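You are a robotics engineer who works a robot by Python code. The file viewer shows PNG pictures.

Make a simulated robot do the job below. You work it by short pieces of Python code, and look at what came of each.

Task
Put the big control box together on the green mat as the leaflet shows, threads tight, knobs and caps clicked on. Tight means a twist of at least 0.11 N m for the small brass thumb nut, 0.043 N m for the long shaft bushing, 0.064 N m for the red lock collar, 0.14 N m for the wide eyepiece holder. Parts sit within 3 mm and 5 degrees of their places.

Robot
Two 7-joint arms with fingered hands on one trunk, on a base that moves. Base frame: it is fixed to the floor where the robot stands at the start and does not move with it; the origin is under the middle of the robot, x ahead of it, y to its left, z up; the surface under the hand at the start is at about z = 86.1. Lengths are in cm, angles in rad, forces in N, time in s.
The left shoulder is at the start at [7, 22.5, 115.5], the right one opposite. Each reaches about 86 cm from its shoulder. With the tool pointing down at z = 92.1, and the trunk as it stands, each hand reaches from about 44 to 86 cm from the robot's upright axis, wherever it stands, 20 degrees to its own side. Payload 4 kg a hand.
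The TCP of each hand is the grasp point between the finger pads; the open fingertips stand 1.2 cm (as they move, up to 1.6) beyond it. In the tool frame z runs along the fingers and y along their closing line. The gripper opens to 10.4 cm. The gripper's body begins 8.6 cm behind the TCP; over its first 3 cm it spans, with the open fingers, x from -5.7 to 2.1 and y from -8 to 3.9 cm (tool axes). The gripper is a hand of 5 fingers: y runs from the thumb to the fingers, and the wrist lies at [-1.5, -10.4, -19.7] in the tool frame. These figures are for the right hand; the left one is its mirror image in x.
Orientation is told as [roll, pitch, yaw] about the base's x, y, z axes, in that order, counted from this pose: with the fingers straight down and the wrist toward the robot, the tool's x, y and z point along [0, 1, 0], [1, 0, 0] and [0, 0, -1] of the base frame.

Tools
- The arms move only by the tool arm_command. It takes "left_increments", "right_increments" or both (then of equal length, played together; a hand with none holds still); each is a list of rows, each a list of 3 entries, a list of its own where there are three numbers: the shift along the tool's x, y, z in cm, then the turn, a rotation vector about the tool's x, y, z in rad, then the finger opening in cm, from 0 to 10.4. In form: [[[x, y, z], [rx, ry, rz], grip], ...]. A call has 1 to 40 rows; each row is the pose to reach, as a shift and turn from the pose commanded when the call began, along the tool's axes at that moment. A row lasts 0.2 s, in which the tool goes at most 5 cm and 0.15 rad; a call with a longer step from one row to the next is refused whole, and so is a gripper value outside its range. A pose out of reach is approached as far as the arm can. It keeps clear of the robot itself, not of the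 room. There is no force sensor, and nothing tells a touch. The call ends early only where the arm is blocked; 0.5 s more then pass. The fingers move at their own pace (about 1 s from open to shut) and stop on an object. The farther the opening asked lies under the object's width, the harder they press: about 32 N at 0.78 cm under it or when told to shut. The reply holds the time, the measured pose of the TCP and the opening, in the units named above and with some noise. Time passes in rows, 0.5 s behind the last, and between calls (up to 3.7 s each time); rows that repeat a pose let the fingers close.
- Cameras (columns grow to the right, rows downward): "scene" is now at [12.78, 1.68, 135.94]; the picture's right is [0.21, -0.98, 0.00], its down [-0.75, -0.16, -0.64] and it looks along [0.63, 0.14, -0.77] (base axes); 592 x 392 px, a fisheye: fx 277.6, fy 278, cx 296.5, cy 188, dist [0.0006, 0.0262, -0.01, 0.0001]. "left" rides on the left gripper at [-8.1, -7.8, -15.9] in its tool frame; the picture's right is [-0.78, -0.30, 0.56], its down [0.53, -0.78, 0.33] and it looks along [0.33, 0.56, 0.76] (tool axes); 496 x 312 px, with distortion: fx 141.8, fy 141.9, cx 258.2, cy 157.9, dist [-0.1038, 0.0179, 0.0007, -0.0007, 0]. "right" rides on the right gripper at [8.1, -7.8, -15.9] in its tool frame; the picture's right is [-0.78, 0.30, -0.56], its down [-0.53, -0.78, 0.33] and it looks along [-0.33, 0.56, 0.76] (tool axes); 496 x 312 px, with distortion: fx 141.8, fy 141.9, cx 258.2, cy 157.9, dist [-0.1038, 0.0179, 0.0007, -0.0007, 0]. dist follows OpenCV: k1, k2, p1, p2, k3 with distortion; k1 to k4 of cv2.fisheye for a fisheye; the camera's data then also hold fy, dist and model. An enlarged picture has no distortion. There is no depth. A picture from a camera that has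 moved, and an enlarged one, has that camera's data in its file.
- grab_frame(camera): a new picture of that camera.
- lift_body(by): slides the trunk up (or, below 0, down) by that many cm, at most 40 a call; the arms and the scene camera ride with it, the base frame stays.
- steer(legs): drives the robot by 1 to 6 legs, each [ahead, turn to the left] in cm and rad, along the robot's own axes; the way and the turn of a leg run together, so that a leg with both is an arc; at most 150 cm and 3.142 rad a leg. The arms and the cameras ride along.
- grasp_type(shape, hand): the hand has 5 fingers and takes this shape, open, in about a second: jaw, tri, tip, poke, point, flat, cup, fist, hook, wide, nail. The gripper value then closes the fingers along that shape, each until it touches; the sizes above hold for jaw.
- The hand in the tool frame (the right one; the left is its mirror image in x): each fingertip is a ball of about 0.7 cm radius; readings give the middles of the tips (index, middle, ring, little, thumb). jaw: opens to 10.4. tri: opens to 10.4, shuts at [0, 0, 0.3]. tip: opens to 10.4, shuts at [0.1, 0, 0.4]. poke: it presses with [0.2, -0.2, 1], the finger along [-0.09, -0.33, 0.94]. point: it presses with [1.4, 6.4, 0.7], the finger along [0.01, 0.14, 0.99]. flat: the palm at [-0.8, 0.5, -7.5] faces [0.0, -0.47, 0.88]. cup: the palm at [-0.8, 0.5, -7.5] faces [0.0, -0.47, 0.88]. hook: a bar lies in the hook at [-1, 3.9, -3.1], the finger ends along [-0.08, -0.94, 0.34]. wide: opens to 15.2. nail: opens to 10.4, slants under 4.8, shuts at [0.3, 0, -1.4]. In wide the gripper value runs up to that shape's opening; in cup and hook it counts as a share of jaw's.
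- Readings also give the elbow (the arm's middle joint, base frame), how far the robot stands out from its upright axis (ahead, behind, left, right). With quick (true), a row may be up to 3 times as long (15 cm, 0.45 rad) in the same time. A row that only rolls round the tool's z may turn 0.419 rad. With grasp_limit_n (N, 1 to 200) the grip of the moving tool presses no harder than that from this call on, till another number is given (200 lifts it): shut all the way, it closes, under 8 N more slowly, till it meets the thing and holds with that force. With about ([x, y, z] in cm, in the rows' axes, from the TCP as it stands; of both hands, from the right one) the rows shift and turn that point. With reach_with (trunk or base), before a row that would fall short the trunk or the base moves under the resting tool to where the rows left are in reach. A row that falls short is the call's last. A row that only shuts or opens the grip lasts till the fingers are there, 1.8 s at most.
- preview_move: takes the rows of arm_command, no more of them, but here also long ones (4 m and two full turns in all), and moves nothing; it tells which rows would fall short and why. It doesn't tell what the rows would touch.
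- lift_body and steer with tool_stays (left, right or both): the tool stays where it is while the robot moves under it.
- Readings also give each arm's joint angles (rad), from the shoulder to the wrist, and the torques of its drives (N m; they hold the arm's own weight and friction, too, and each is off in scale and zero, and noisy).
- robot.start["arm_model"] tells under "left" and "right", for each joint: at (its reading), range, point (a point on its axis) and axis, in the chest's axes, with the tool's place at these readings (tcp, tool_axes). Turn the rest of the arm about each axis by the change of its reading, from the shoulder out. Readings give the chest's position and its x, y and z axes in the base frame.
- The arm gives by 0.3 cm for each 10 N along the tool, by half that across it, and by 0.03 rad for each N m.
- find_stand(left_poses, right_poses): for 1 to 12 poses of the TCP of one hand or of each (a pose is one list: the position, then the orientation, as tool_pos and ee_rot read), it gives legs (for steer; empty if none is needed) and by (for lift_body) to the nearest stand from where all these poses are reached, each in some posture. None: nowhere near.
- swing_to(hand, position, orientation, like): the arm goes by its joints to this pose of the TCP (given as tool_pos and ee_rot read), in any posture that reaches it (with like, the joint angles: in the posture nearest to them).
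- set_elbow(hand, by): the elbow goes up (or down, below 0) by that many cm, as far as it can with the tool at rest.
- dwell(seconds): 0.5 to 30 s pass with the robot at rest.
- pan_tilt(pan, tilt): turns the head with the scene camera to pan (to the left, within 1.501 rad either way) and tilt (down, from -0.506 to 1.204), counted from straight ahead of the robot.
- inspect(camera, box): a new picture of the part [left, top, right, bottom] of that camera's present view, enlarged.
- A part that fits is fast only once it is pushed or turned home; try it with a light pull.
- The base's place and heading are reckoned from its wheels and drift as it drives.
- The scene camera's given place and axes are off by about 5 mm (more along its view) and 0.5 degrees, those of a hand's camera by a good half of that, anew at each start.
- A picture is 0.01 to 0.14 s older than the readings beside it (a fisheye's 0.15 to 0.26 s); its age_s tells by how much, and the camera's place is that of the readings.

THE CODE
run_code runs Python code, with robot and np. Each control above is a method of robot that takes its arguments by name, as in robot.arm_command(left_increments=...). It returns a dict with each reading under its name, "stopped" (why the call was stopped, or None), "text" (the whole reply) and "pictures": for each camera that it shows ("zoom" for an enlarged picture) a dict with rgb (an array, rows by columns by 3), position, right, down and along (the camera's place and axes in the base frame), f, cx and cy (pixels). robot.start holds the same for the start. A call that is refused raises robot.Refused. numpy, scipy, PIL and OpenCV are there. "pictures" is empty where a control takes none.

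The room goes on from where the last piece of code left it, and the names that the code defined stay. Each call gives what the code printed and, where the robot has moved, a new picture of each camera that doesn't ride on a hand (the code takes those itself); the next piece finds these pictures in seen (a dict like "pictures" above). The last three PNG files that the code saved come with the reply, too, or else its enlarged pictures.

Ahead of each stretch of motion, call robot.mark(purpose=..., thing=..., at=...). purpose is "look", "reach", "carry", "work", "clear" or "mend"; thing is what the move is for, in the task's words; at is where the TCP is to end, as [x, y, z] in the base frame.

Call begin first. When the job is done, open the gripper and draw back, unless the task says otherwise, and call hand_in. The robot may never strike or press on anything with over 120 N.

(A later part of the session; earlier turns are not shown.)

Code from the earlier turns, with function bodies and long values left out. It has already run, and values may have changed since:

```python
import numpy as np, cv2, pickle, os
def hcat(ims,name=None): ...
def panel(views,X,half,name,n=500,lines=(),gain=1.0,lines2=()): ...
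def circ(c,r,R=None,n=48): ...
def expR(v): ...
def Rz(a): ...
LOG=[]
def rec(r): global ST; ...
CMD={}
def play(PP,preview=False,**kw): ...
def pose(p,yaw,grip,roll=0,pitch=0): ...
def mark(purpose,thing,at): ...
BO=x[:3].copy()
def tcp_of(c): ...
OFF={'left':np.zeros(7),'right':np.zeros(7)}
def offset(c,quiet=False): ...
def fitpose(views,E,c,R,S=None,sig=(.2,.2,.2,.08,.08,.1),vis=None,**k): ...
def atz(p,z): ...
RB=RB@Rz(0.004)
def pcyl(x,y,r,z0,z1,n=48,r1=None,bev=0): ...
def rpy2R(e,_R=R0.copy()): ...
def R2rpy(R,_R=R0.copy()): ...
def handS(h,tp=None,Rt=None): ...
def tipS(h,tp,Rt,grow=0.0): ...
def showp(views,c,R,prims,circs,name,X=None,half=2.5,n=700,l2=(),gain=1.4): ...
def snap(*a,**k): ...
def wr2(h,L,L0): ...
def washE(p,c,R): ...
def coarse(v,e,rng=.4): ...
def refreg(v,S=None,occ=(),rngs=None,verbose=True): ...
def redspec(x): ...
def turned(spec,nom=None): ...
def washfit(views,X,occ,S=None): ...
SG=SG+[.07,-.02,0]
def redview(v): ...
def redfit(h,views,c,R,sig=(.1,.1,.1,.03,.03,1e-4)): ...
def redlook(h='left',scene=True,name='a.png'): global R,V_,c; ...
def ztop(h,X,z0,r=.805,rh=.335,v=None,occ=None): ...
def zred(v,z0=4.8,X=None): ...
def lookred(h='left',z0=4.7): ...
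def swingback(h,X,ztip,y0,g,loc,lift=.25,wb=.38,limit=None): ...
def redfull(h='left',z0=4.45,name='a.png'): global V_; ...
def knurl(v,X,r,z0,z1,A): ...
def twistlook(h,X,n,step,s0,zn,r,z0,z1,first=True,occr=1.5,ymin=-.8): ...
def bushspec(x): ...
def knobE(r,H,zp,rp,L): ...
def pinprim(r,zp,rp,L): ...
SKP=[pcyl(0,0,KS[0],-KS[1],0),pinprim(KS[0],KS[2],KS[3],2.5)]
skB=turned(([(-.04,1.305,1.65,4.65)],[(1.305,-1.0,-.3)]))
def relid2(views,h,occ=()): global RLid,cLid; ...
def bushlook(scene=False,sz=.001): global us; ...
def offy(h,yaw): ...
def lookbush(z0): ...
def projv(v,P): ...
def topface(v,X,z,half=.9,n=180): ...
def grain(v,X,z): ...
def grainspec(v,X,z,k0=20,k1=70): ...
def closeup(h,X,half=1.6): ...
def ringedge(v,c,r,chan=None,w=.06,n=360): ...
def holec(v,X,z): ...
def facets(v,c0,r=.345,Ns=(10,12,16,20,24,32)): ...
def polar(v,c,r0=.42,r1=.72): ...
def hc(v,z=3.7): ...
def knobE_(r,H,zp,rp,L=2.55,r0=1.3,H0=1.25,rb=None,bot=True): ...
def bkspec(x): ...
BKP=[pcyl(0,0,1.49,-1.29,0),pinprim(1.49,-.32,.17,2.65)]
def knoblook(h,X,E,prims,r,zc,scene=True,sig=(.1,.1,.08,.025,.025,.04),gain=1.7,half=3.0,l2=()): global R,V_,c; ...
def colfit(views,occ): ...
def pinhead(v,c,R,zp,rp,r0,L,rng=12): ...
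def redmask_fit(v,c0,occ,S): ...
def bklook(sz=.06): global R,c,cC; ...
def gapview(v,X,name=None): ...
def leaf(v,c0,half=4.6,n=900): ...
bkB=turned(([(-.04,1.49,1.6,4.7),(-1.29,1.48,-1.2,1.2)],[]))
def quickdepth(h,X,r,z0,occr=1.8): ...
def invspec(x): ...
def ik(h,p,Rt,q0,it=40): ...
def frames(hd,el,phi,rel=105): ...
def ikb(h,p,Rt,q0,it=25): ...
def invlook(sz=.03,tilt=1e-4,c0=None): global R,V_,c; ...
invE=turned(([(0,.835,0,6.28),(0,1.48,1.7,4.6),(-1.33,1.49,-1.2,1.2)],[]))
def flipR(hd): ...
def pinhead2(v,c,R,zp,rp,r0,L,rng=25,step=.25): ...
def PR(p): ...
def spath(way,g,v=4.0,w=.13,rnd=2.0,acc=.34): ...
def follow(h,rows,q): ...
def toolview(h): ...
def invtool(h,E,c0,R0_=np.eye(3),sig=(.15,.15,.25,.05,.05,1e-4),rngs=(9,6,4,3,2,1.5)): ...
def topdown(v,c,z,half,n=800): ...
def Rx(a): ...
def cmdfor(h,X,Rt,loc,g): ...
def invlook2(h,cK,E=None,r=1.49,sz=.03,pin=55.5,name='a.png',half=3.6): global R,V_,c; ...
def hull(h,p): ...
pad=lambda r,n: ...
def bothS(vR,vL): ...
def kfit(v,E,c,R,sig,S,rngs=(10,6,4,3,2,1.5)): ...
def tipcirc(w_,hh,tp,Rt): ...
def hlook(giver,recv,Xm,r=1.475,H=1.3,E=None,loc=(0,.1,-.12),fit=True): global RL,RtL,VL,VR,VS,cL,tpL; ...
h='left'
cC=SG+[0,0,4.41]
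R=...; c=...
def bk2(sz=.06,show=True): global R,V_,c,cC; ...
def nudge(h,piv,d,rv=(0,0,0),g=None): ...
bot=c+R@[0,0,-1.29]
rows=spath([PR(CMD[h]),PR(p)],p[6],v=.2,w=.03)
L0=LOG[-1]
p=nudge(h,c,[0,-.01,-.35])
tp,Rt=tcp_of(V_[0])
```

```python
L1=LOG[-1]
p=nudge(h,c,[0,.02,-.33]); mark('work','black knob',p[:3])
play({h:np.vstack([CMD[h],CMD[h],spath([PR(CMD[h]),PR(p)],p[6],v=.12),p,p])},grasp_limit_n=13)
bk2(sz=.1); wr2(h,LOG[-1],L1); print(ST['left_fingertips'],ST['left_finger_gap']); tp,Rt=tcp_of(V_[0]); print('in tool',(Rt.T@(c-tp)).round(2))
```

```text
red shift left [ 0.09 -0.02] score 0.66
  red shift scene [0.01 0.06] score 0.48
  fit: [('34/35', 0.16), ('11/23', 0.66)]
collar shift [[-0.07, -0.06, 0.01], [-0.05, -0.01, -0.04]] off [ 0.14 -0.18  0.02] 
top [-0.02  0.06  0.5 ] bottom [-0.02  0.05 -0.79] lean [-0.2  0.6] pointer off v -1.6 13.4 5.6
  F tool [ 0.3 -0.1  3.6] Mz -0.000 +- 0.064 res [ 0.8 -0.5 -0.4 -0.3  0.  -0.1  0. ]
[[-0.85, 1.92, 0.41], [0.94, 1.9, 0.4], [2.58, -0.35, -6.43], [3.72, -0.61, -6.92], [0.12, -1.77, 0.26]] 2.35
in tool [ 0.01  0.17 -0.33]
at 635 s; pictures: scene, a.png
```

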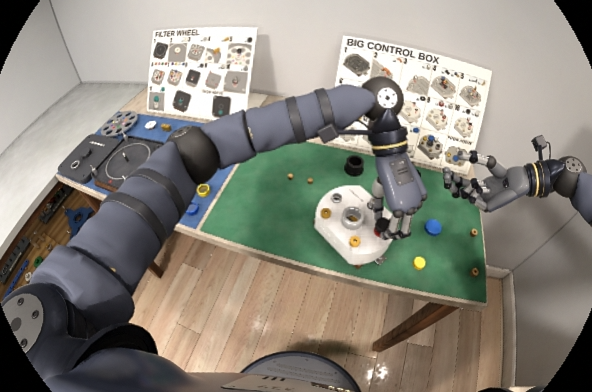

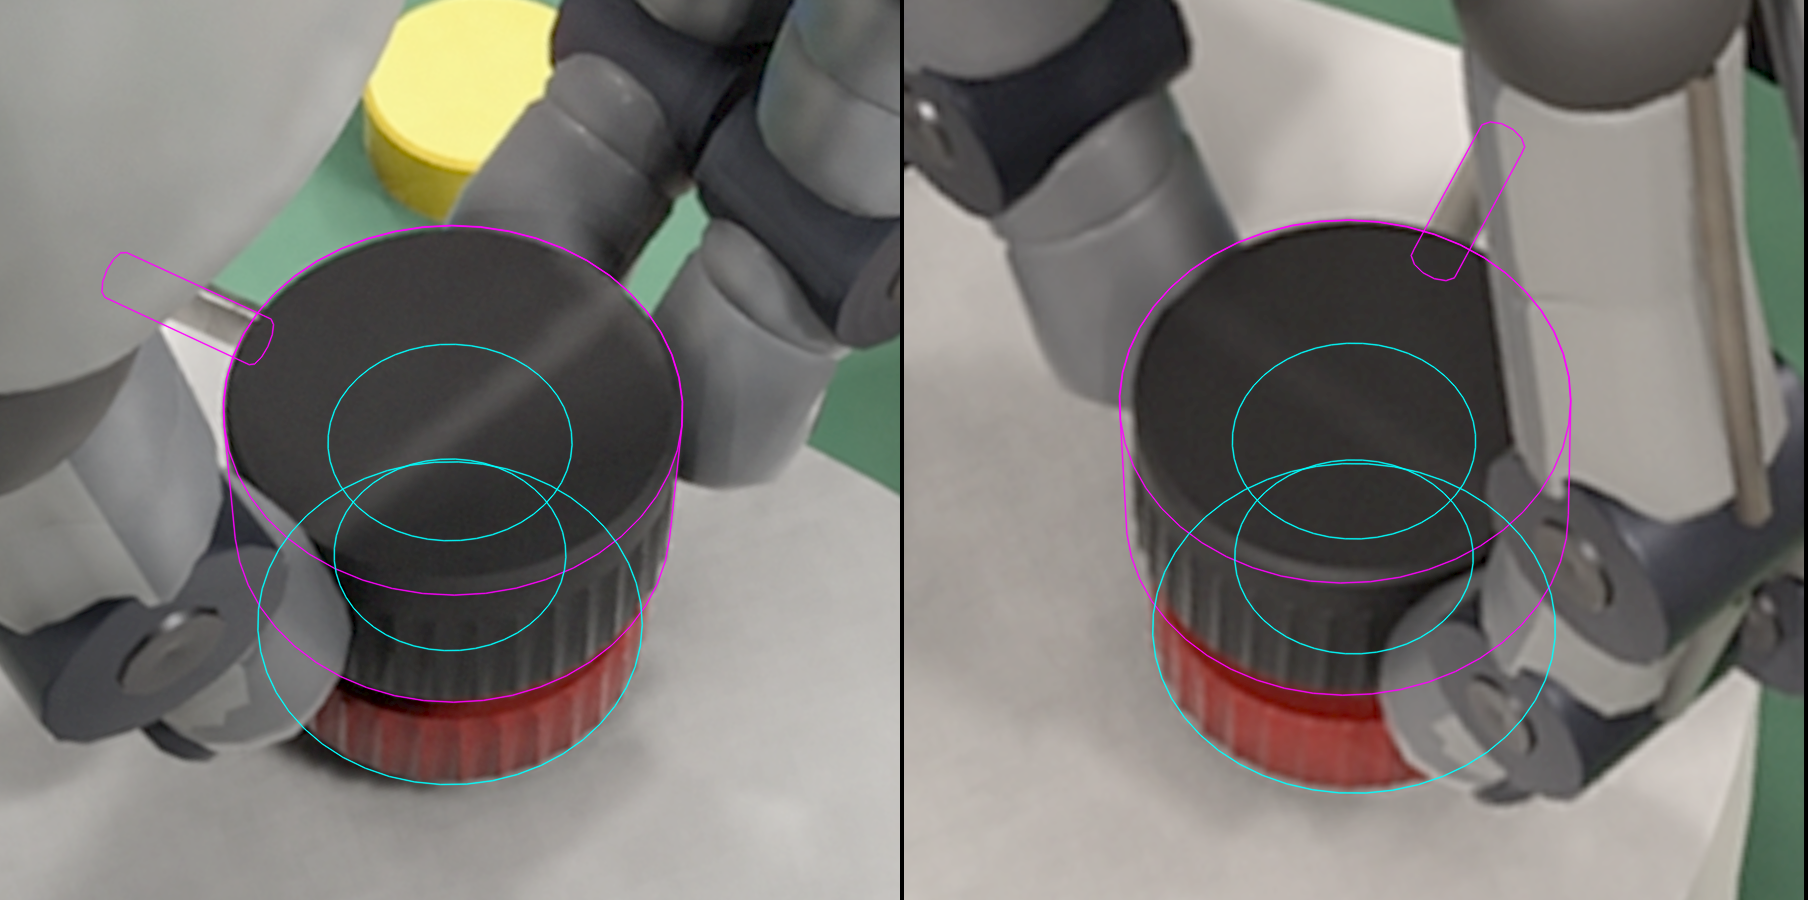

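```python
Vprev=list(V_)
p=nudge(h,c,[0,0,-.22])
play({h:np.vstack([spath([PR(CMD[h]),PR(p)],p[6],v=.12),p,p])})
bk2(sz=.1); wr2(h,LOG[-1],L1); print(ST['left_fingertips'],ST['left_finger_gap']); tp,Rt=tcp_of(V_[0]); print('in tool',(Rt.T@(c-tp)).round(2))
hcat([panel([w_],SG+[0,0,4.0],2.2,'t.png',600,gain=1.8) for w_ in (Vprev[1],V_[1])],'b.png')
```

```text
red shift left [ 0.09 -0.01] score 0.67
  red shift scene [0.02 0.06] score 0.48
  fit: [('32/33', 0.27), ('22/26', 0.35)]
collar shift [[-0.08, -0.05, 0.0], [-0.05, -0.02, -0.04]] off [ 0.14 -0.19  0.2 ] 
top [-0.02  0.03  0.42] bottom [-0.01 -0.01 -0.87] lean [-0.6  1.4] pointer off v -0.8 13.1 5.5
  F tool [0.1 0.6 6.7] Mz 0.043 +- 0.065 res [ 0.2 -0.9 -0.1 -1.3  0.2 -0.2 -0. ]
[[-0.85, 1.92, 0.41], [0.8, 1.91, 0.41], [2.46, -0.49, -6.61], [3.72, -0.63, -7.07], [0.01, -1.93, 0.33]] 2.25
in tool [ 0.03  0.18 -0.28]
at 637 s; pictures: scene, a.png, t.png, b.png
```

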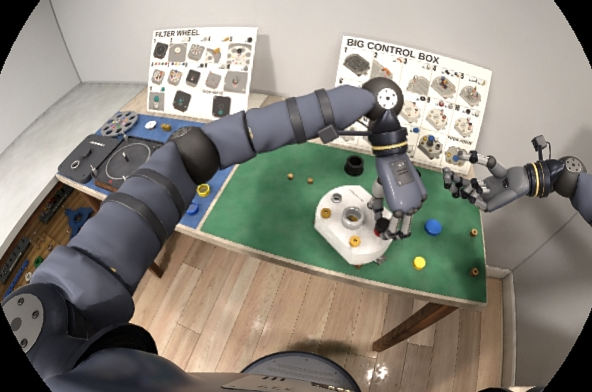

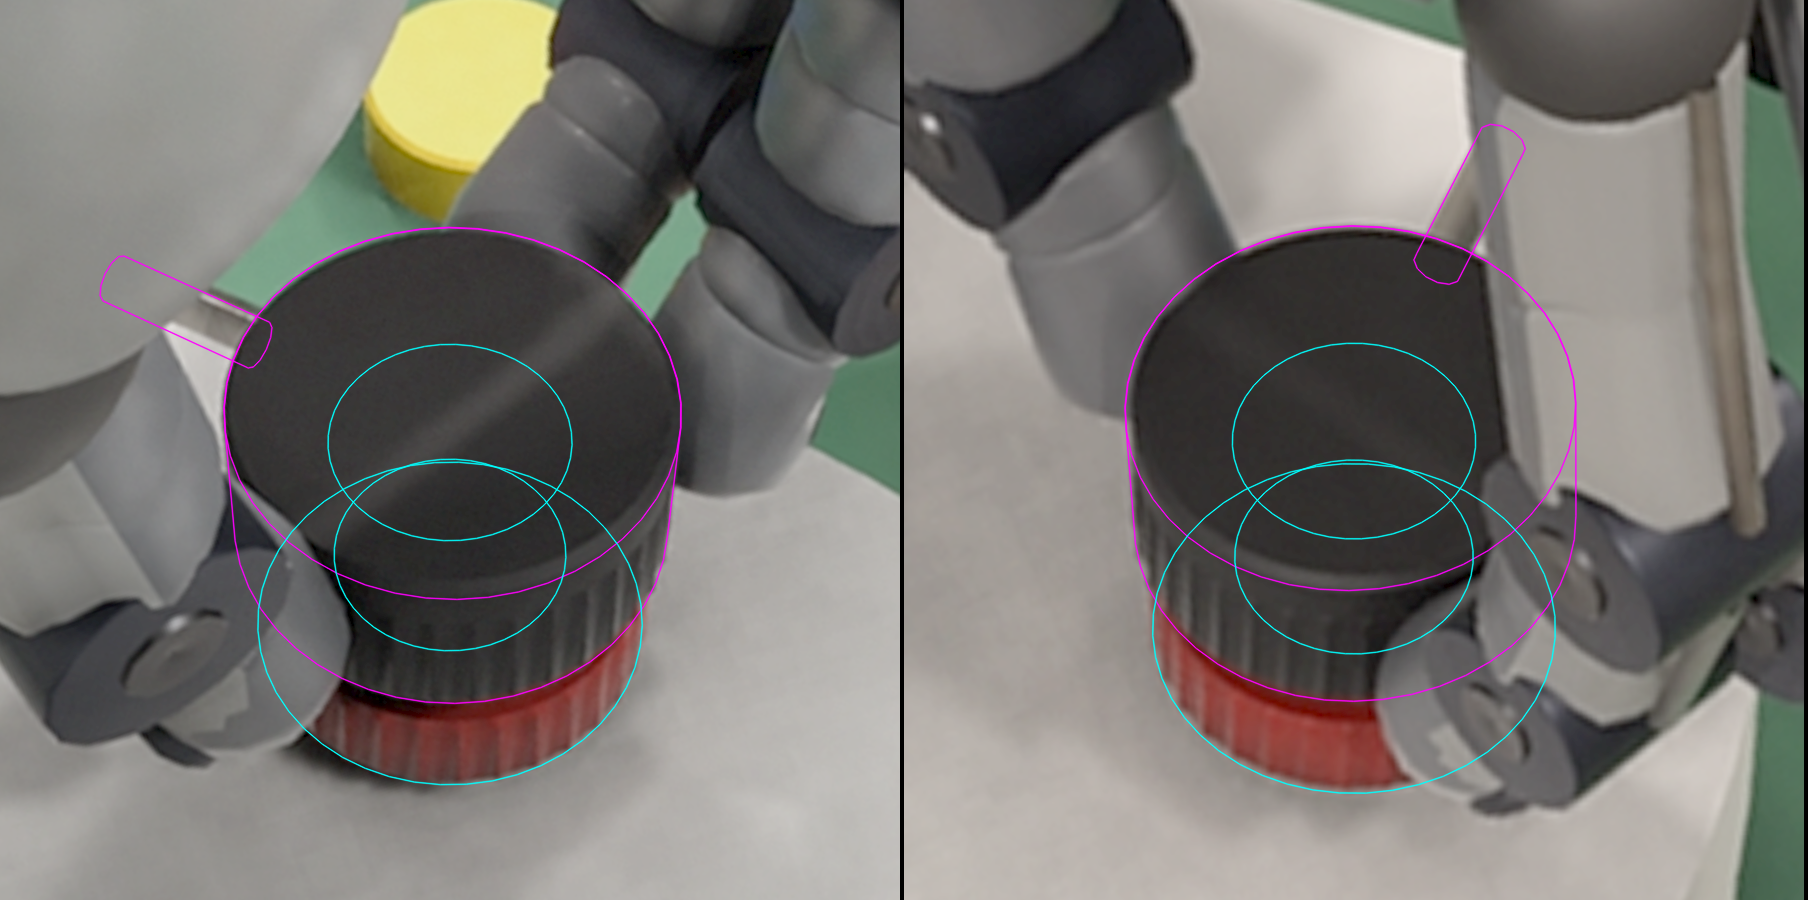

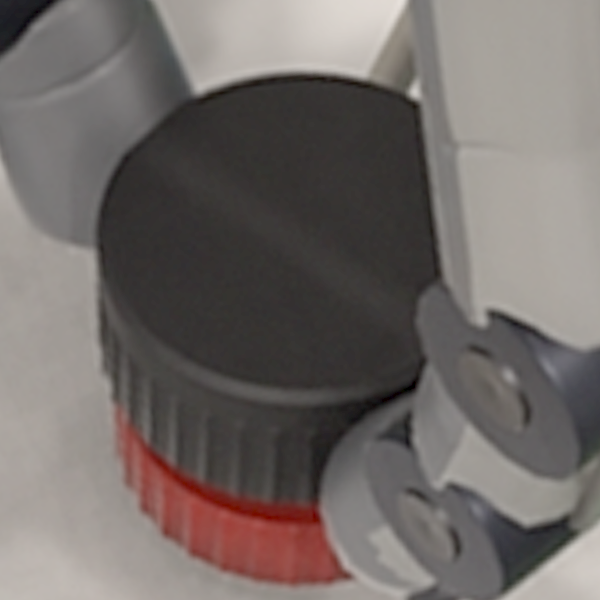

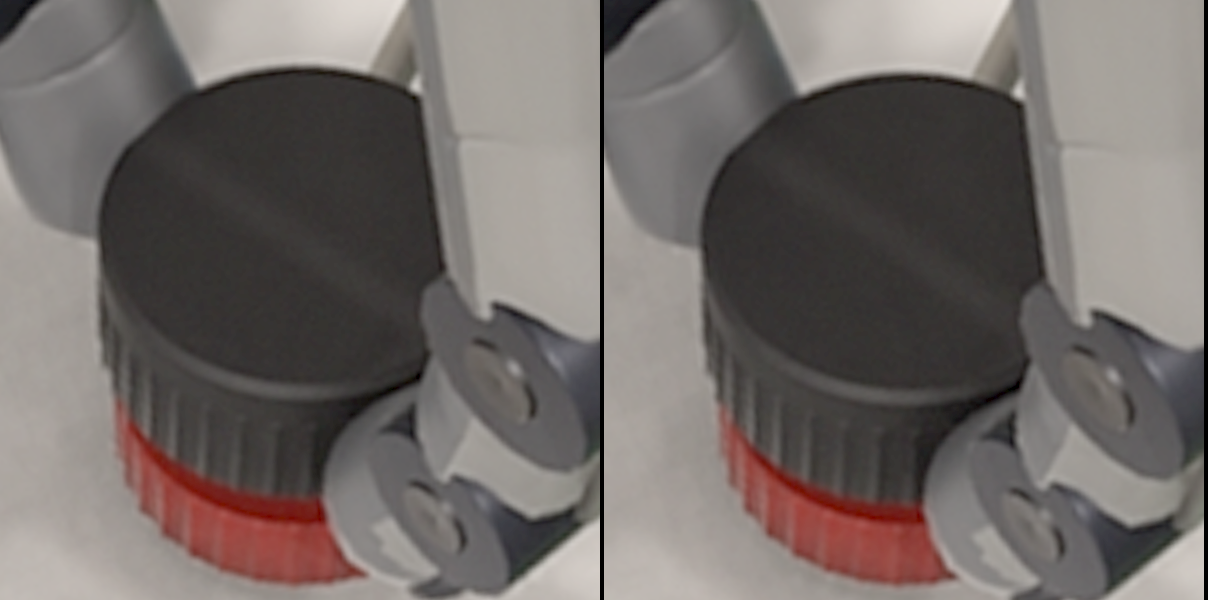

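```python
Vh=list(V_); pHome=CMD[h].copy()
p=nudge(h,c,[0,0,-.12]); play({h:np.array([p,p])})
bk2(sz=.1,show=False); wr2(h,LOG[-1],L1); Vp=list(V_); print(ST['left_finger_gap'])
p=nudge(h,c,[0,0,.33]); play({h:np.vstack([spath([PR(CMD[h]),PR(p)],p[6],v=.15),p])})
bk2(sz=.1,show=False); wr2(h,LOG[-1],L1); Vn=list(V_); print(ST['left_finger_gap'])
hcat([panel([w_],SG+[0,0,4.0],2.2,'t.png',600,gain=1.8,lines=[circ(cC+[0,0,.42],1.49)]) for w_ in (Vh[1],Vp[1],Vn[1])],'b.png')
```

```text
red shift left [0.08 0.  ] score 0.67
  red shift scene [0.01 0.06] score 0.48
  fit: [('30/33', 0.2), ('25/26', 0.34)]
collar shift [[-0.07, -0.04, 0.0], [-0.05, -0.01, -0.04]] off [ 0.13 -0.2   0.27] 
top [-0.03  0.01  0.42] bottom [-0.01 -0.01 -0.87] lean [-0.7  0.8] pointer off v -0.1 14.5 5.7
  F tool [-0.1  1.2  9.9] Mz 0.042 +- 0.065 res [-0.  -0.9  0.2 -0.7 -0.  -0.2  0. ]
2.33
  red shift left [0.08 0.03] score 0.66
  red shift scene [-0.02  0.08] score 0.48
  fit: [('28/33', 0.29), ('26/26', 0.33)]
collar shift [[-0.08, -0.01, -0.01], [-0.07, 0.02, -0.05]] off [ 0.13 -0.14  0.03] 
top [-0.03  0.04  0.43] bottom [-0.01  0.01 -0.86] lean [-0.8  1.4] pointer off v 0.9 15.3 6.1
  F tool [-0.4 -0.2  1.7] Mz -0.001 +- 0.064 res [ 0.1 -0.2 -0.  -0.2 -0.  -0.   0. ]
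2.33
at 639 s; pictures: scene, t.png, b.png
```

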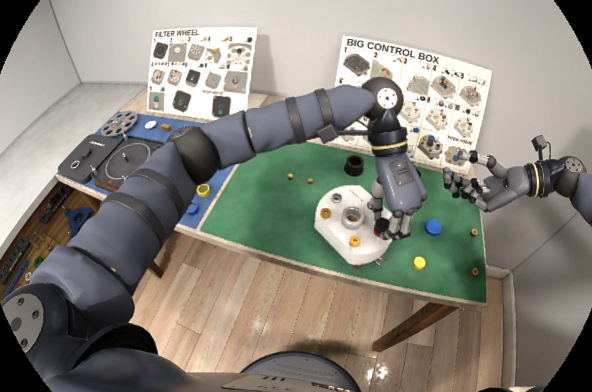

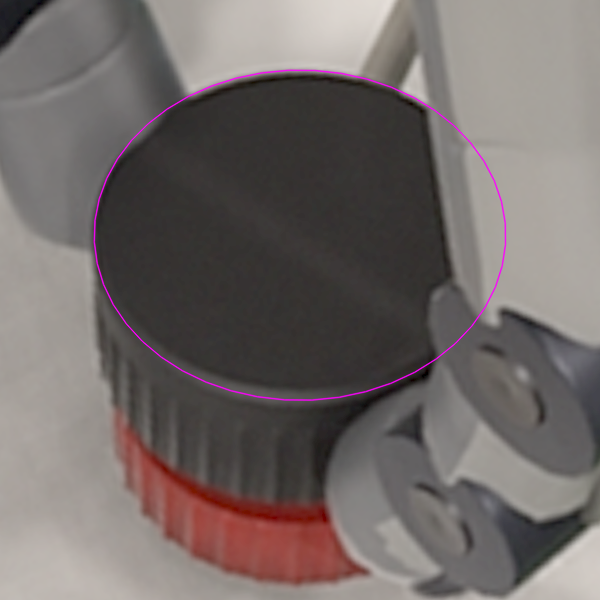

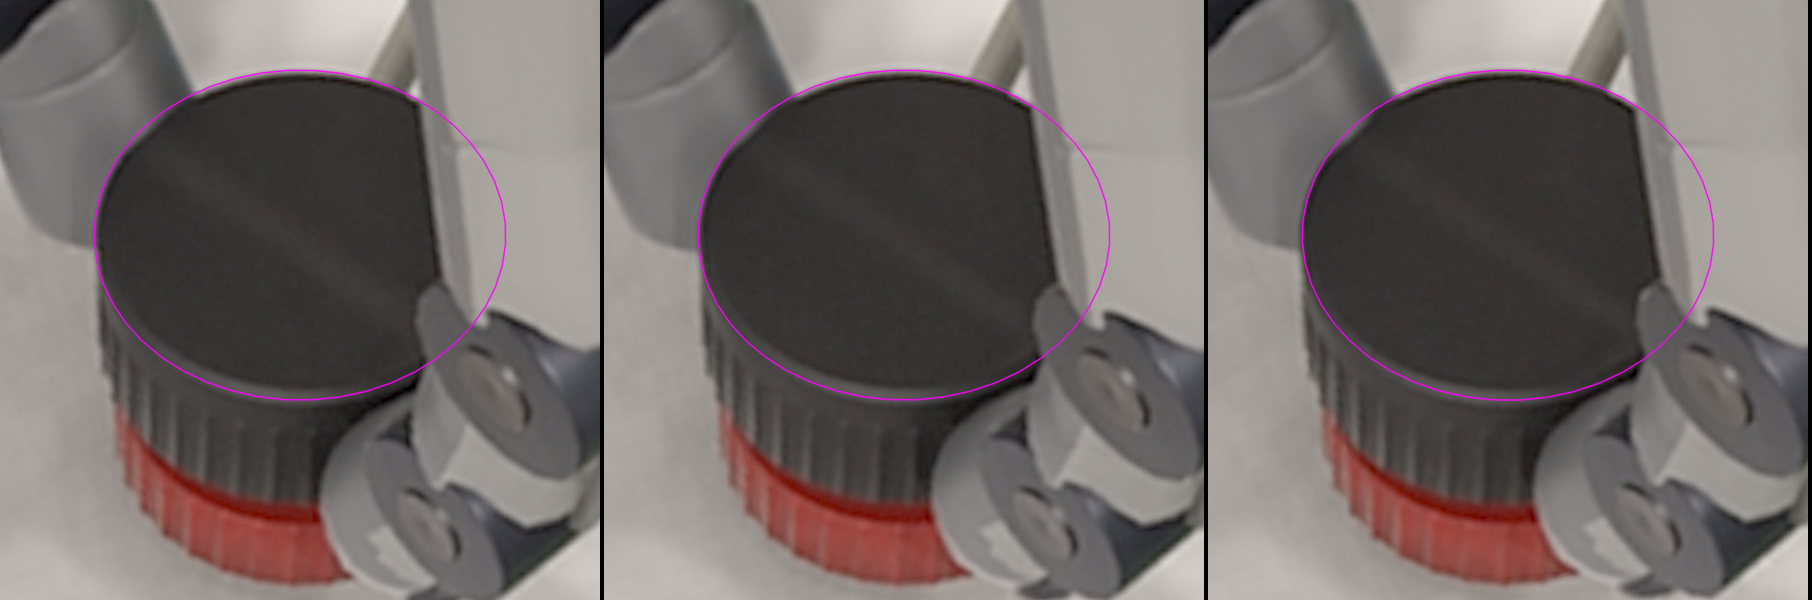

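```python
p=nudge(h,c,[0,0,.14]); play({h:np.array([p,p])})
bk2(sz=.1,show=False); wr2(h,LOG[-1],L1); Vq=list(V_); print(ST['left_finger_gap'])
hcat([panel([w_],SG+[0,0,4.0],2.2,'t.png',600,gain=1.8,lines=[circ(cC+[0,0,.42],1.49)]) for w_ in (Vn[1],Vq[1])],'b.png')
```

```text
red shift left [0.11 0.03] score 0.65
  red shift scene [-0.02  0.03] score 0.48
  fit: [('24/33', 0.28), ('18/26', 0.38)]
collar shift [[-0.11, -0.02, -0.01], [-0.03, 0.02, -0.02]] off [ 0.08 -0.13  0.01] 
top [-0.04  0.07  0.45] bottom [-0.03 -0.   -0.84] lean [-0.5  3. ] pointer off v -0.1 15.9 6.3
  F tool [-0.8 -0.3 -4.4] Mz 0.082 +- 0.064 res [ 0.7 -2.1 -0.3 -2.4  0.2 -0.4  0.1]
2.3
at 640 s; pictures: scene, t.png, b.png
```

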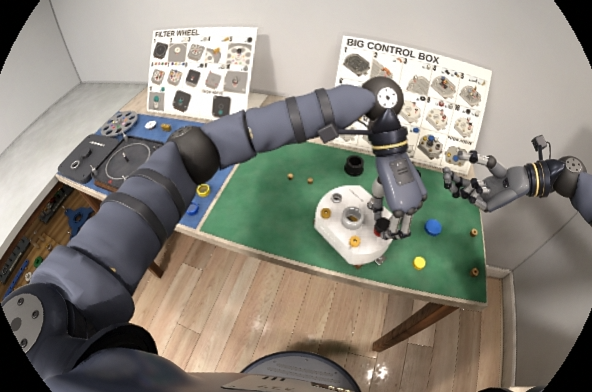

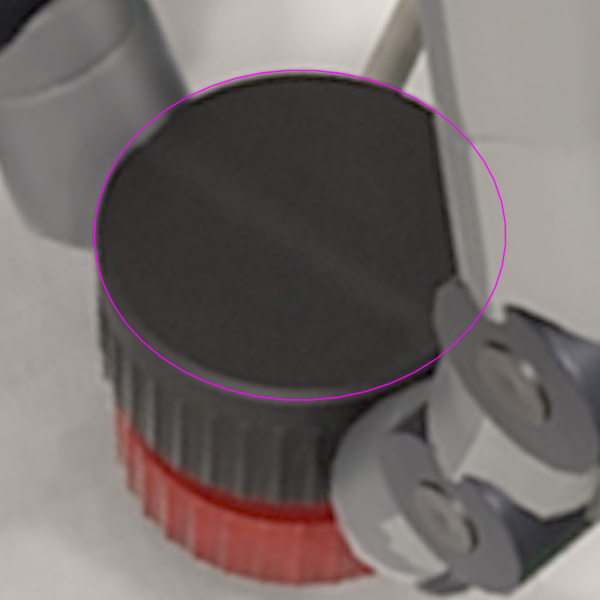

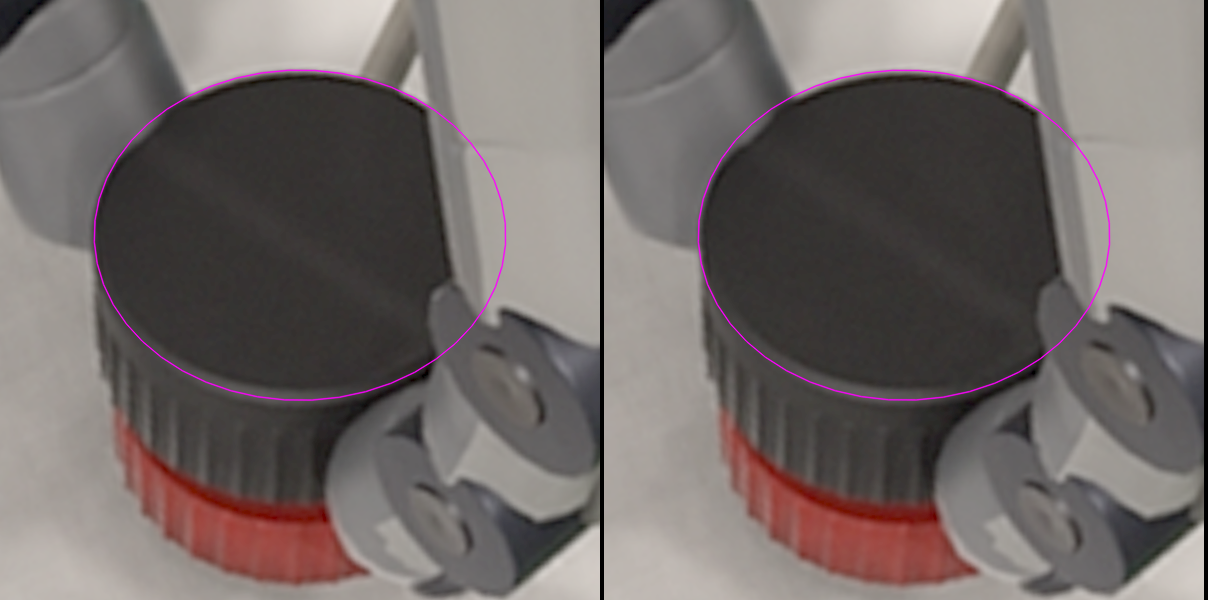

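```python
sp=robot.grab_frame(camera='scene')['pictures']['scene']
def fish_ray(sp,u,v):
    x=cv2.fisheye.undistortPoints(np.array([[[u,v]]],float),np.array([[277.6,0,296.5],[0,278,188],[0,0,1.]]),np.array([0.0006,0.0262,-0.01,0.0001]))[0,0]
    d=np.array(sp['right'])*x[0]+np.array(sp['down'])*x[1]+np.array(sp['along']); return d/np.linalg.norm(d)
def onz(sp,u,v,z): d=fish_ray(sp,u,v); o=np.array(sp['position']); return o+d*(z-o[2])/d[2]
k=34/592; f=lambda u,v:(239+(u-296)*k,139+(v-296)*k)
a=onz(sp,*f(294,297),87.4); b=onz(sp,*f(365,304),86.28); print(a.round(1),b.round(1),np.degrees(np.arctan2(*(b-a)[1::-1])))
cSv=a.copy()
```

```text
[59.3 46.  87.4] [60.7 45.8 86.3] -9.340298901010057
at 640 s; pictures: none, as the robot has not moved
```

```python
h='left'
p0=nudge(h,c,[0,0,-.11]); p1=p0.copy(); p1[6]=3.55
pS=pose([59.2,46.2,91.3],-21,3.55)
rows=np.vstack([p0,p1,spath([PR(p1),PR(atz(p1,99)),PR(pose([54,26,99],-75,0)),PR(atz(pS,94.5)),PR(pS)],3.55,v=3.8,w=.13,acc=.25,rnd=2.5),pS])
print(len(rows)); pv=play({h:rows},preview=True); print(pv[:60])
if pv.startswith('every'):
    mark('reach','silver knob',pS[:3]); play({h:rows})
    v=snap(h,cSv,7,1.0,add=False); vs=snap('scene',cSv,7,1.0,add=False)
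    hcat([panel([w_],cSv,6.5,'t.png',800,gain=1.3,lines=[circ(cSv,1.3)]) for w_ in (v,vs)],'a.png')
    vb=refreg(snap('scene',BO+[0,0,2],12,1.2,add=False),None,[pcyl(SG[0],SG[1],1.6,93,95)],verbose=False)
    cB,RBk=fitpose([vb],bkB,cC+[0,0,.42],RB@Rz(np.pi/2),None,(.1,.1,.01,1e-4,1e-4,1e-4),None,rngs=(6,4,3,2,1.5)); RBk,s1,s2=pinhead2(vb,cB,RBk,-.32,.17,1.49,2.65,rng=10); n=RB.T@RBk[:,0]
    print((cB-cC).round(2),'pointer off v %.1f'%(np.degrees(np.arctan2(n[1],n[0]))-90)); showp([vb],cB,RBk,BKP,[(0,1.49)],'b.png',cB,4,n=700,gain=1.5)
```

```text
23
every row is in reach
left fingertips at the last pose, as n
  fit: [('42/48', 0.25)]
[-0.1   0.01  0.42] pointer off v 1.0
at 645 s; pictures: scene, t.png, a.png, b.png
```

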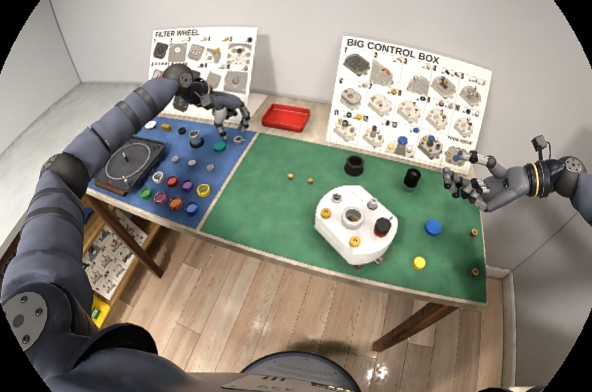

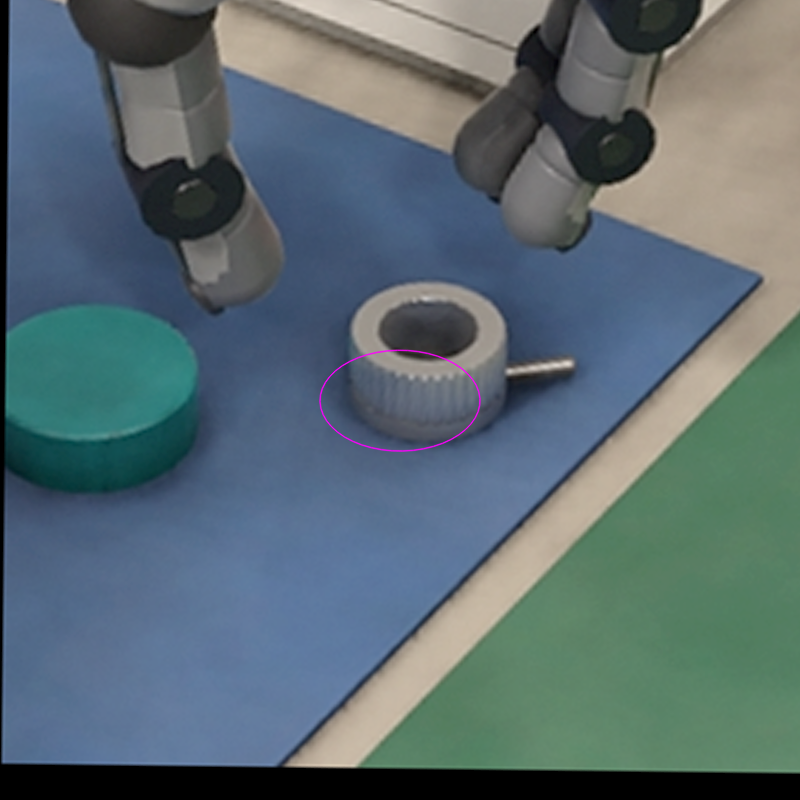

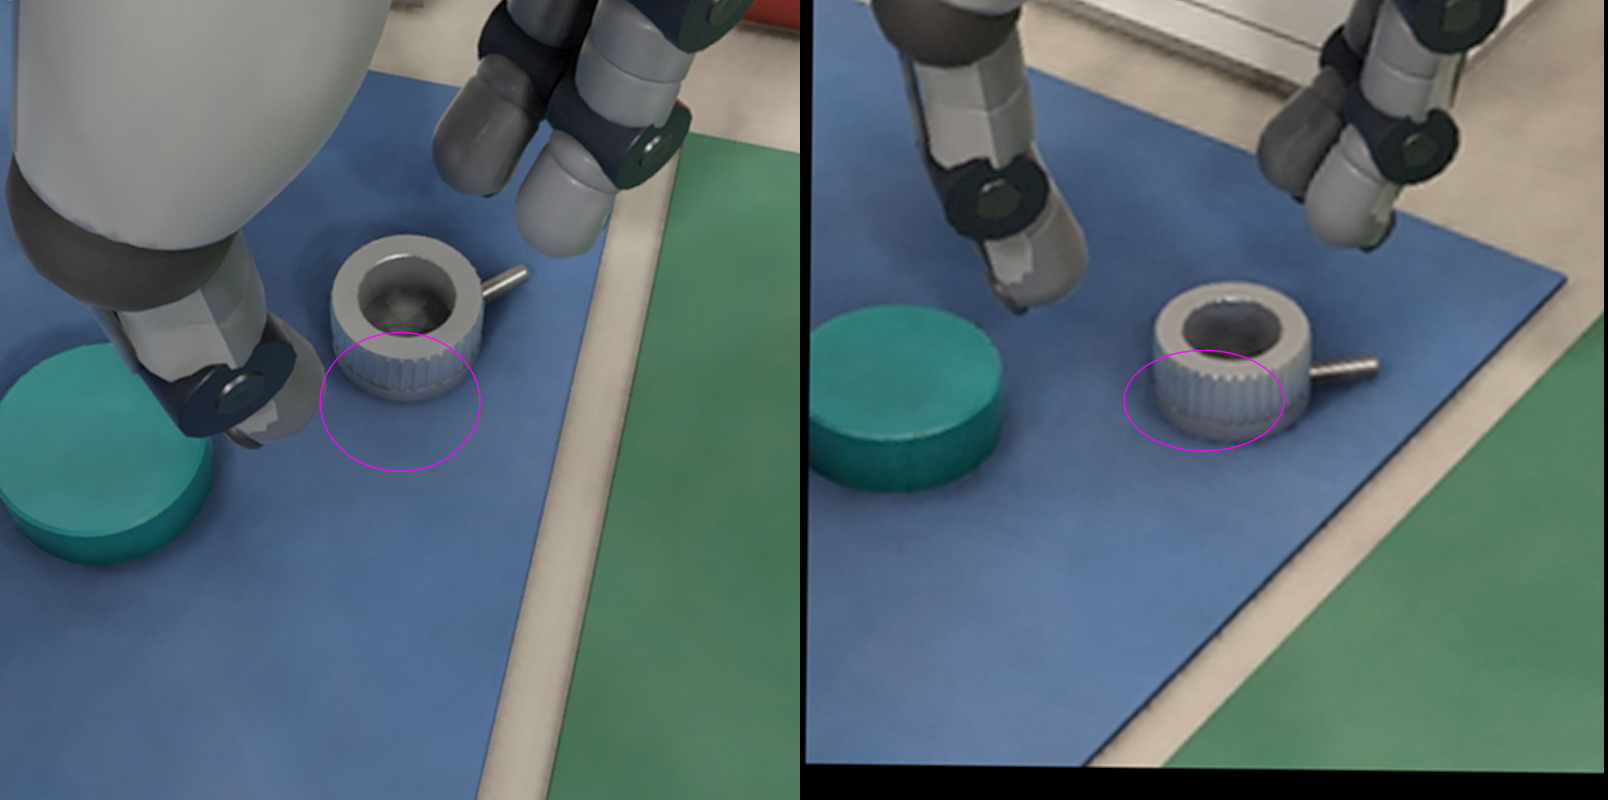

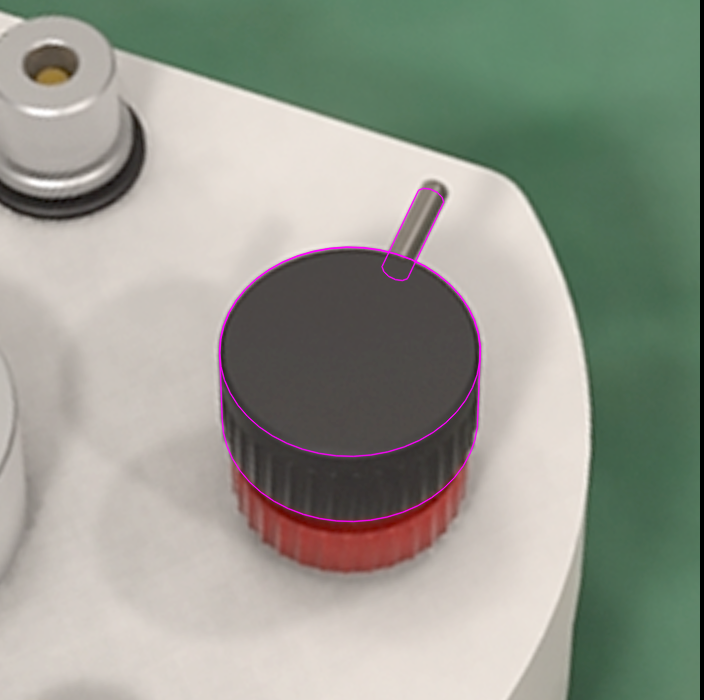

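```python
print([c_.cell_contents for c_ in invE.__closure__][:2]); print([c_.cell_contents for c_ in bkB.__closure__][:2]); print([c_.cell_contents for c_ in skB.__closure__][:2])
invS=turned(([(0,1.3,1.3,2*np.pi-1.3),(0,.835,0,2*np.pi),(-1.28,1.26,-1.1,1.1)],[(1.305,-1.0,-.1)]))
tp,Rt=tcp_of(v); S=tipS(h,tp,Rt,.15)
c0=np.array([61.1,46.8,87.42])
c,R=kfit(v,invS,c0,np.eye(3),(.4,.4,.001,1e-4,1e-4,1e-4),S,rngs=(20,14,9,6,4,3,2,1.5)); print(c.round(2),(Rt.T@(c-tp)).round(2))
c2,R2=kfit(v,invS,c,np.eye(3),(.4,.4,.4,1e-4,1e-4,1e-4),S); print(c2.round(2))
c3,R3=kfit(vs,invS,c,np.eye(3),(.4,.4,.001,1e-4,1e-4,1e-4),S,rngs=(14,9,6,4,3,2,1.5)); print(c3.round(2))
Rk,s1,s2=pinhead2(v,c-[0,0,1.3],flipR(-21),-.18,.125,1.305,2.5); hs=np.degrees(np.arctan2(Rk[1,0],Rk[0,0])); print('pin',hs.round(1),s1,s2)
showp([v,vs],c-[0,0,1.3],Rk,SKP,[(0,1.3),(-1.3,1.3),(-1.3,.835)],'a.png',c,4.5,n=800,gain=1.3); cSv=c.copy(); offset(v)
```

```text
[[(0, 0.835, 0, 6.28), (0, 1.48, 1.7, 4.6), (-1.33, 1.49, -1.2, 1.2)], []]
[[(-0.04, 1.49, 1.6, 4.7), (-1.29, 1.48, -1.2, 1.2)], []]
[[(-0.04, 1.305, 1.65, 4.65)], [(1.305, -1.0, -0.3)]]
  fit: [('72/93', 0.41)]
[61.2  46.75 87.42] [1.4  1.55 3.95]
  fit: [('72/93', 0.29)]
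[61.13 46.72 87.52]
  fit: [('84/93', 0.25)]
[60.96 46.92 87.42]
pin -32.5 17.597786 3.718259
left seen-cmd [ 0.05 -0.2   0.08] [-0.24  0.    0.16]  raw-cmd [ 0.05 -0.2   0.08] [-0.24  0.    0.16]
at 645 s; pictures: a.png
```

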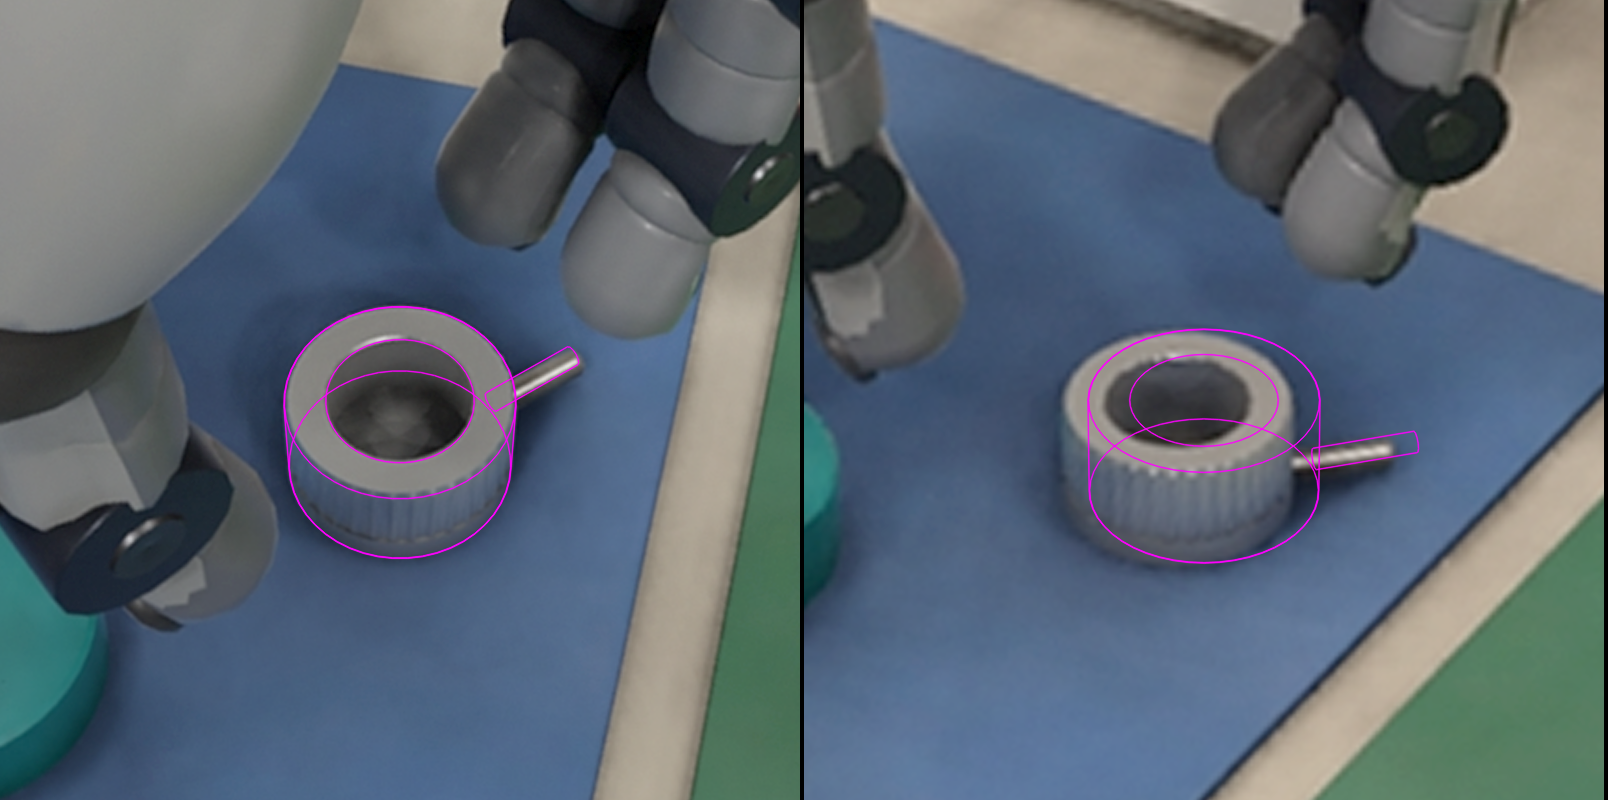

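```python
capE=turned(([(0,1.7,0,2*np.pi)],[]))
ct_,_=kfit(v,capE,cSv+[-4.5,3.3,-.25],np.eye(3),(.5,.5,.001,1e-4,1e-4,1e-4),handS(h,tp,Rt),rngs=(30,20,14,9,6,4,3)); print('cap',ct_.round(2),np.linalg.norm((ct_-cSv)[:2]).round(2))
cSv=np.array([61.16,46.73,87.47])
Rs=rpy2R([0,0,np.radians(-32.5)]); pg=cmdfor(h,cSv,Rs,[0.03,.12,1.35],3.15); print(pg.round(2))
mark('reach','silver knob',atz(pg,87.45)[:3])
rows=spath([PR(CMD[h]),PR(atz(pg,89.8)),PR(pg)],3.15,v=1.0,w=.08,rnd=1.5); play({h:np.vstack([rows,pg])}); L0=LOG[-1]
def silook(sz=.01,z=87.47):
    global c,R,V_
    v=snap(h,cSv,5,1.0,add=False); vs=snap('scene',cSv,5,1.0,add=False); V_=[v,vs]; tp,Rt=tcp_of(v); S=tipS(h,tp,Rt,.15); offset(v)
    c,R=kfit(v,invS,np.r_[cSv[:2],z],np.eye(3),(.2,.2,sz,1e-4,1e-4,1e-4),S); print(c.round(2),'in tool',(Rt.T@(c-tp)).round(2))
    hcat([panel([w_],c,4.2,'t.png',800,gain=1.3,lines=[circ(c,1.3),circ(c,.835)],lines2=tipcirc(w_,h,tp,Rt)+[circ(ct_,1.7)]) for w_ in V_],'a.png'); print(np.array(ST[h+'_fingertips'])[[0,1,4]].tolist(),ST[h+'_finger_gap'],ST[h+'_tool_pos'])
silook(.1)
```

```text
fit: [('20/38', 0.49)]
cap [56.75 50.24 87.17] 5.66
[60.99 46.97 88.74  0.    0.   -0.57  3.15]
left seen-cmd [ 0.05 -0.15  0.05] [-0.05 -0.08 -0.02]  raw-cmd [ 0.05 -0.15  0.05] [-0.05 -0.08 -0.02]
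  fit: [('64/81', 0.35)]
[61.07 46.8  87.5 ] in tool [0.   0.03 1.29]
[[-0.99, 2.3, 0.37], [0.85, 2.27, 0.4], [-0.02, -2.31, 0.32]] 3.21 [60.89, 46.98, 88.8]
at 647 s; pictures: scene, t.png, a.png
```

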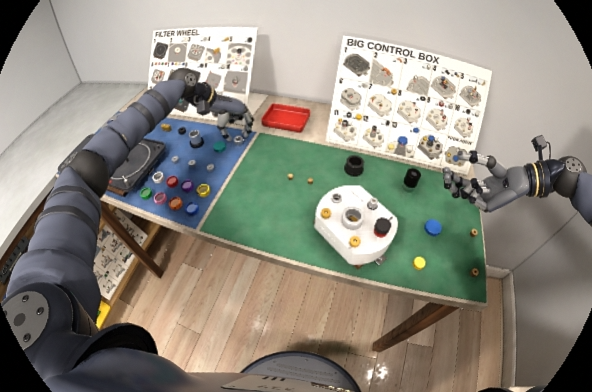

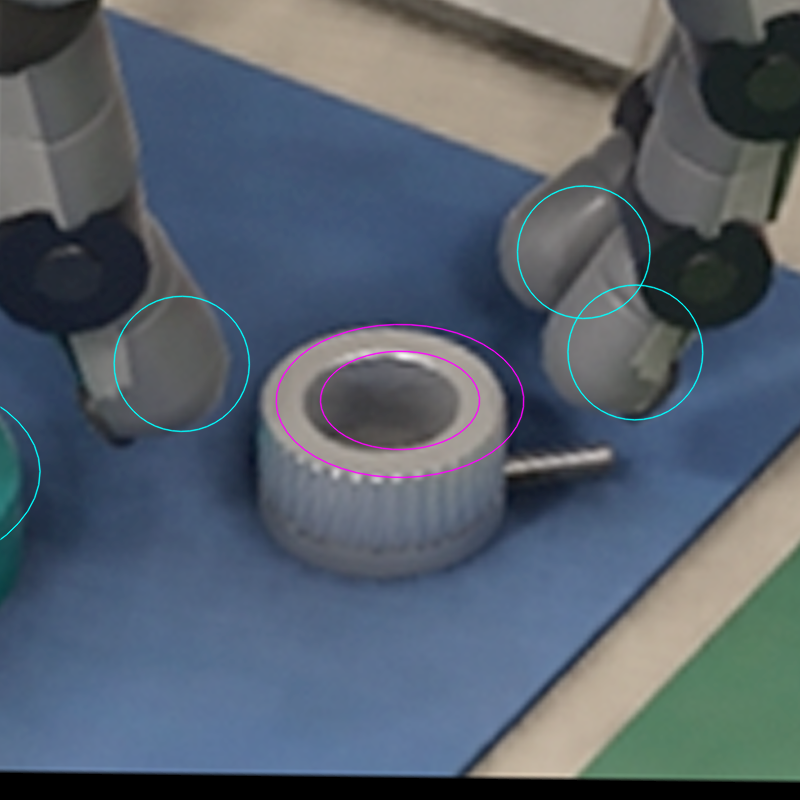

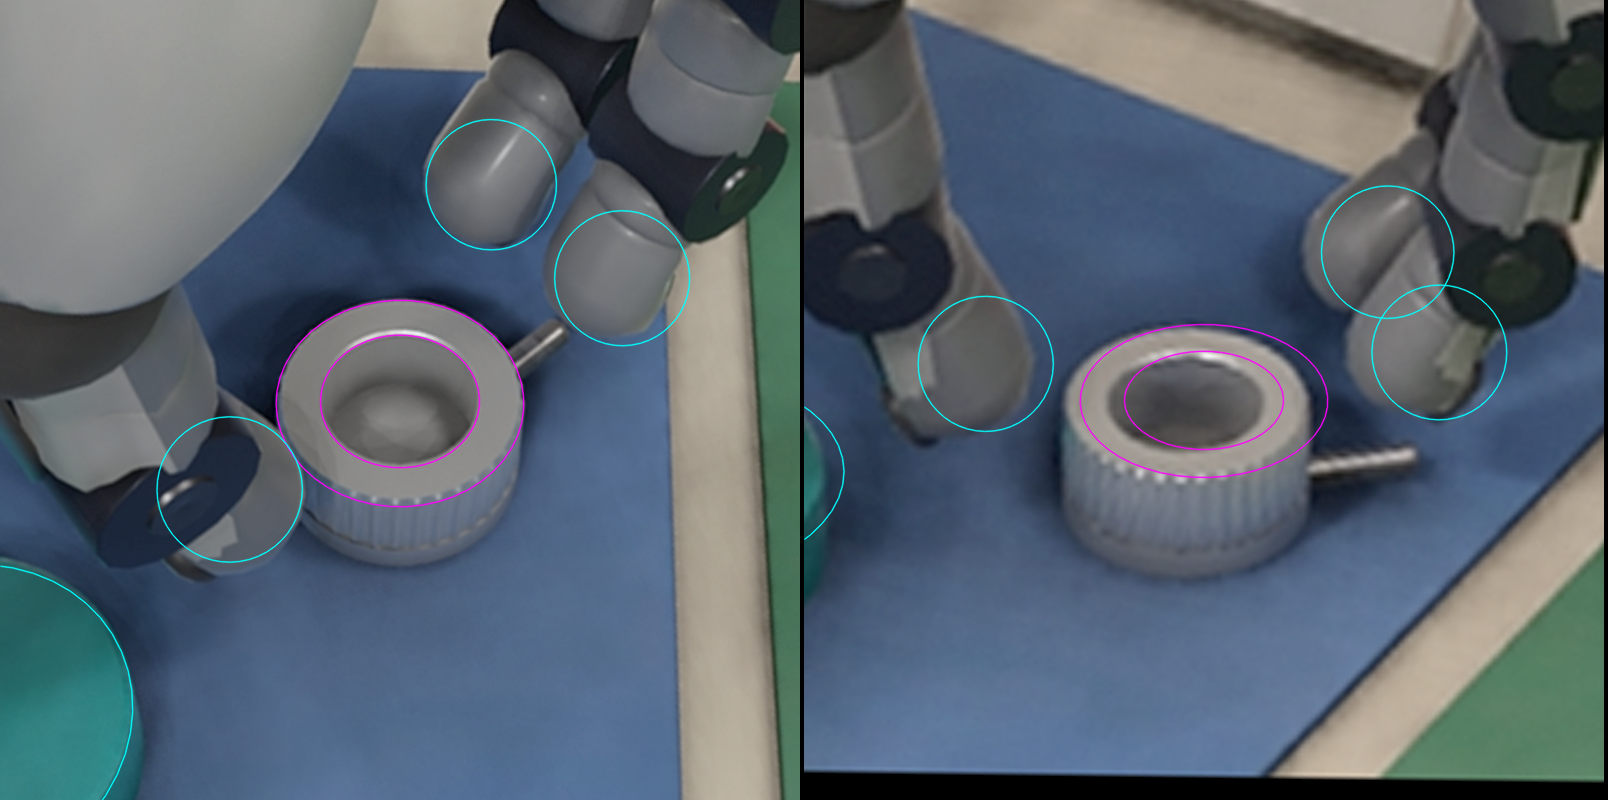

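```python
p=CMD[h].copy(); p[:3]+=Rs@[0,-.06,1.36]
play({h:np.vstack([spath([PR(CMD[h]),PR(p)],3.15,v=.45),p])})
silook(.1); wr2(h,LOG[-1],L0)
```

```text
left seen-cmd [-0.05 -0.11 -0.01] [ 0.03 -0.08 -0.04]  raw-cmd [-0.05 -0.11 -0.01] [ 0.03 -0.08 -0.04]
  fit: [('69/93', 0.25)]
[60.92 46.85 87.55] in tool [-0.01  0.05 -0.17]
[[-0.99, 2.3, 0.37], [0.85, 2.27, 0.4], [-0.02, -2.31, 0.32]] 3.22 [60.78, 46.91, 87.43]
  F tool [-0.1  0.1  0.8] Mz -0.036 +- 0.070 res [ 0.7 -0.2 -0.3 -0.2 -0.1 -0.   0. ]
at 648 s; pictures: scene, t.png, a.png
```

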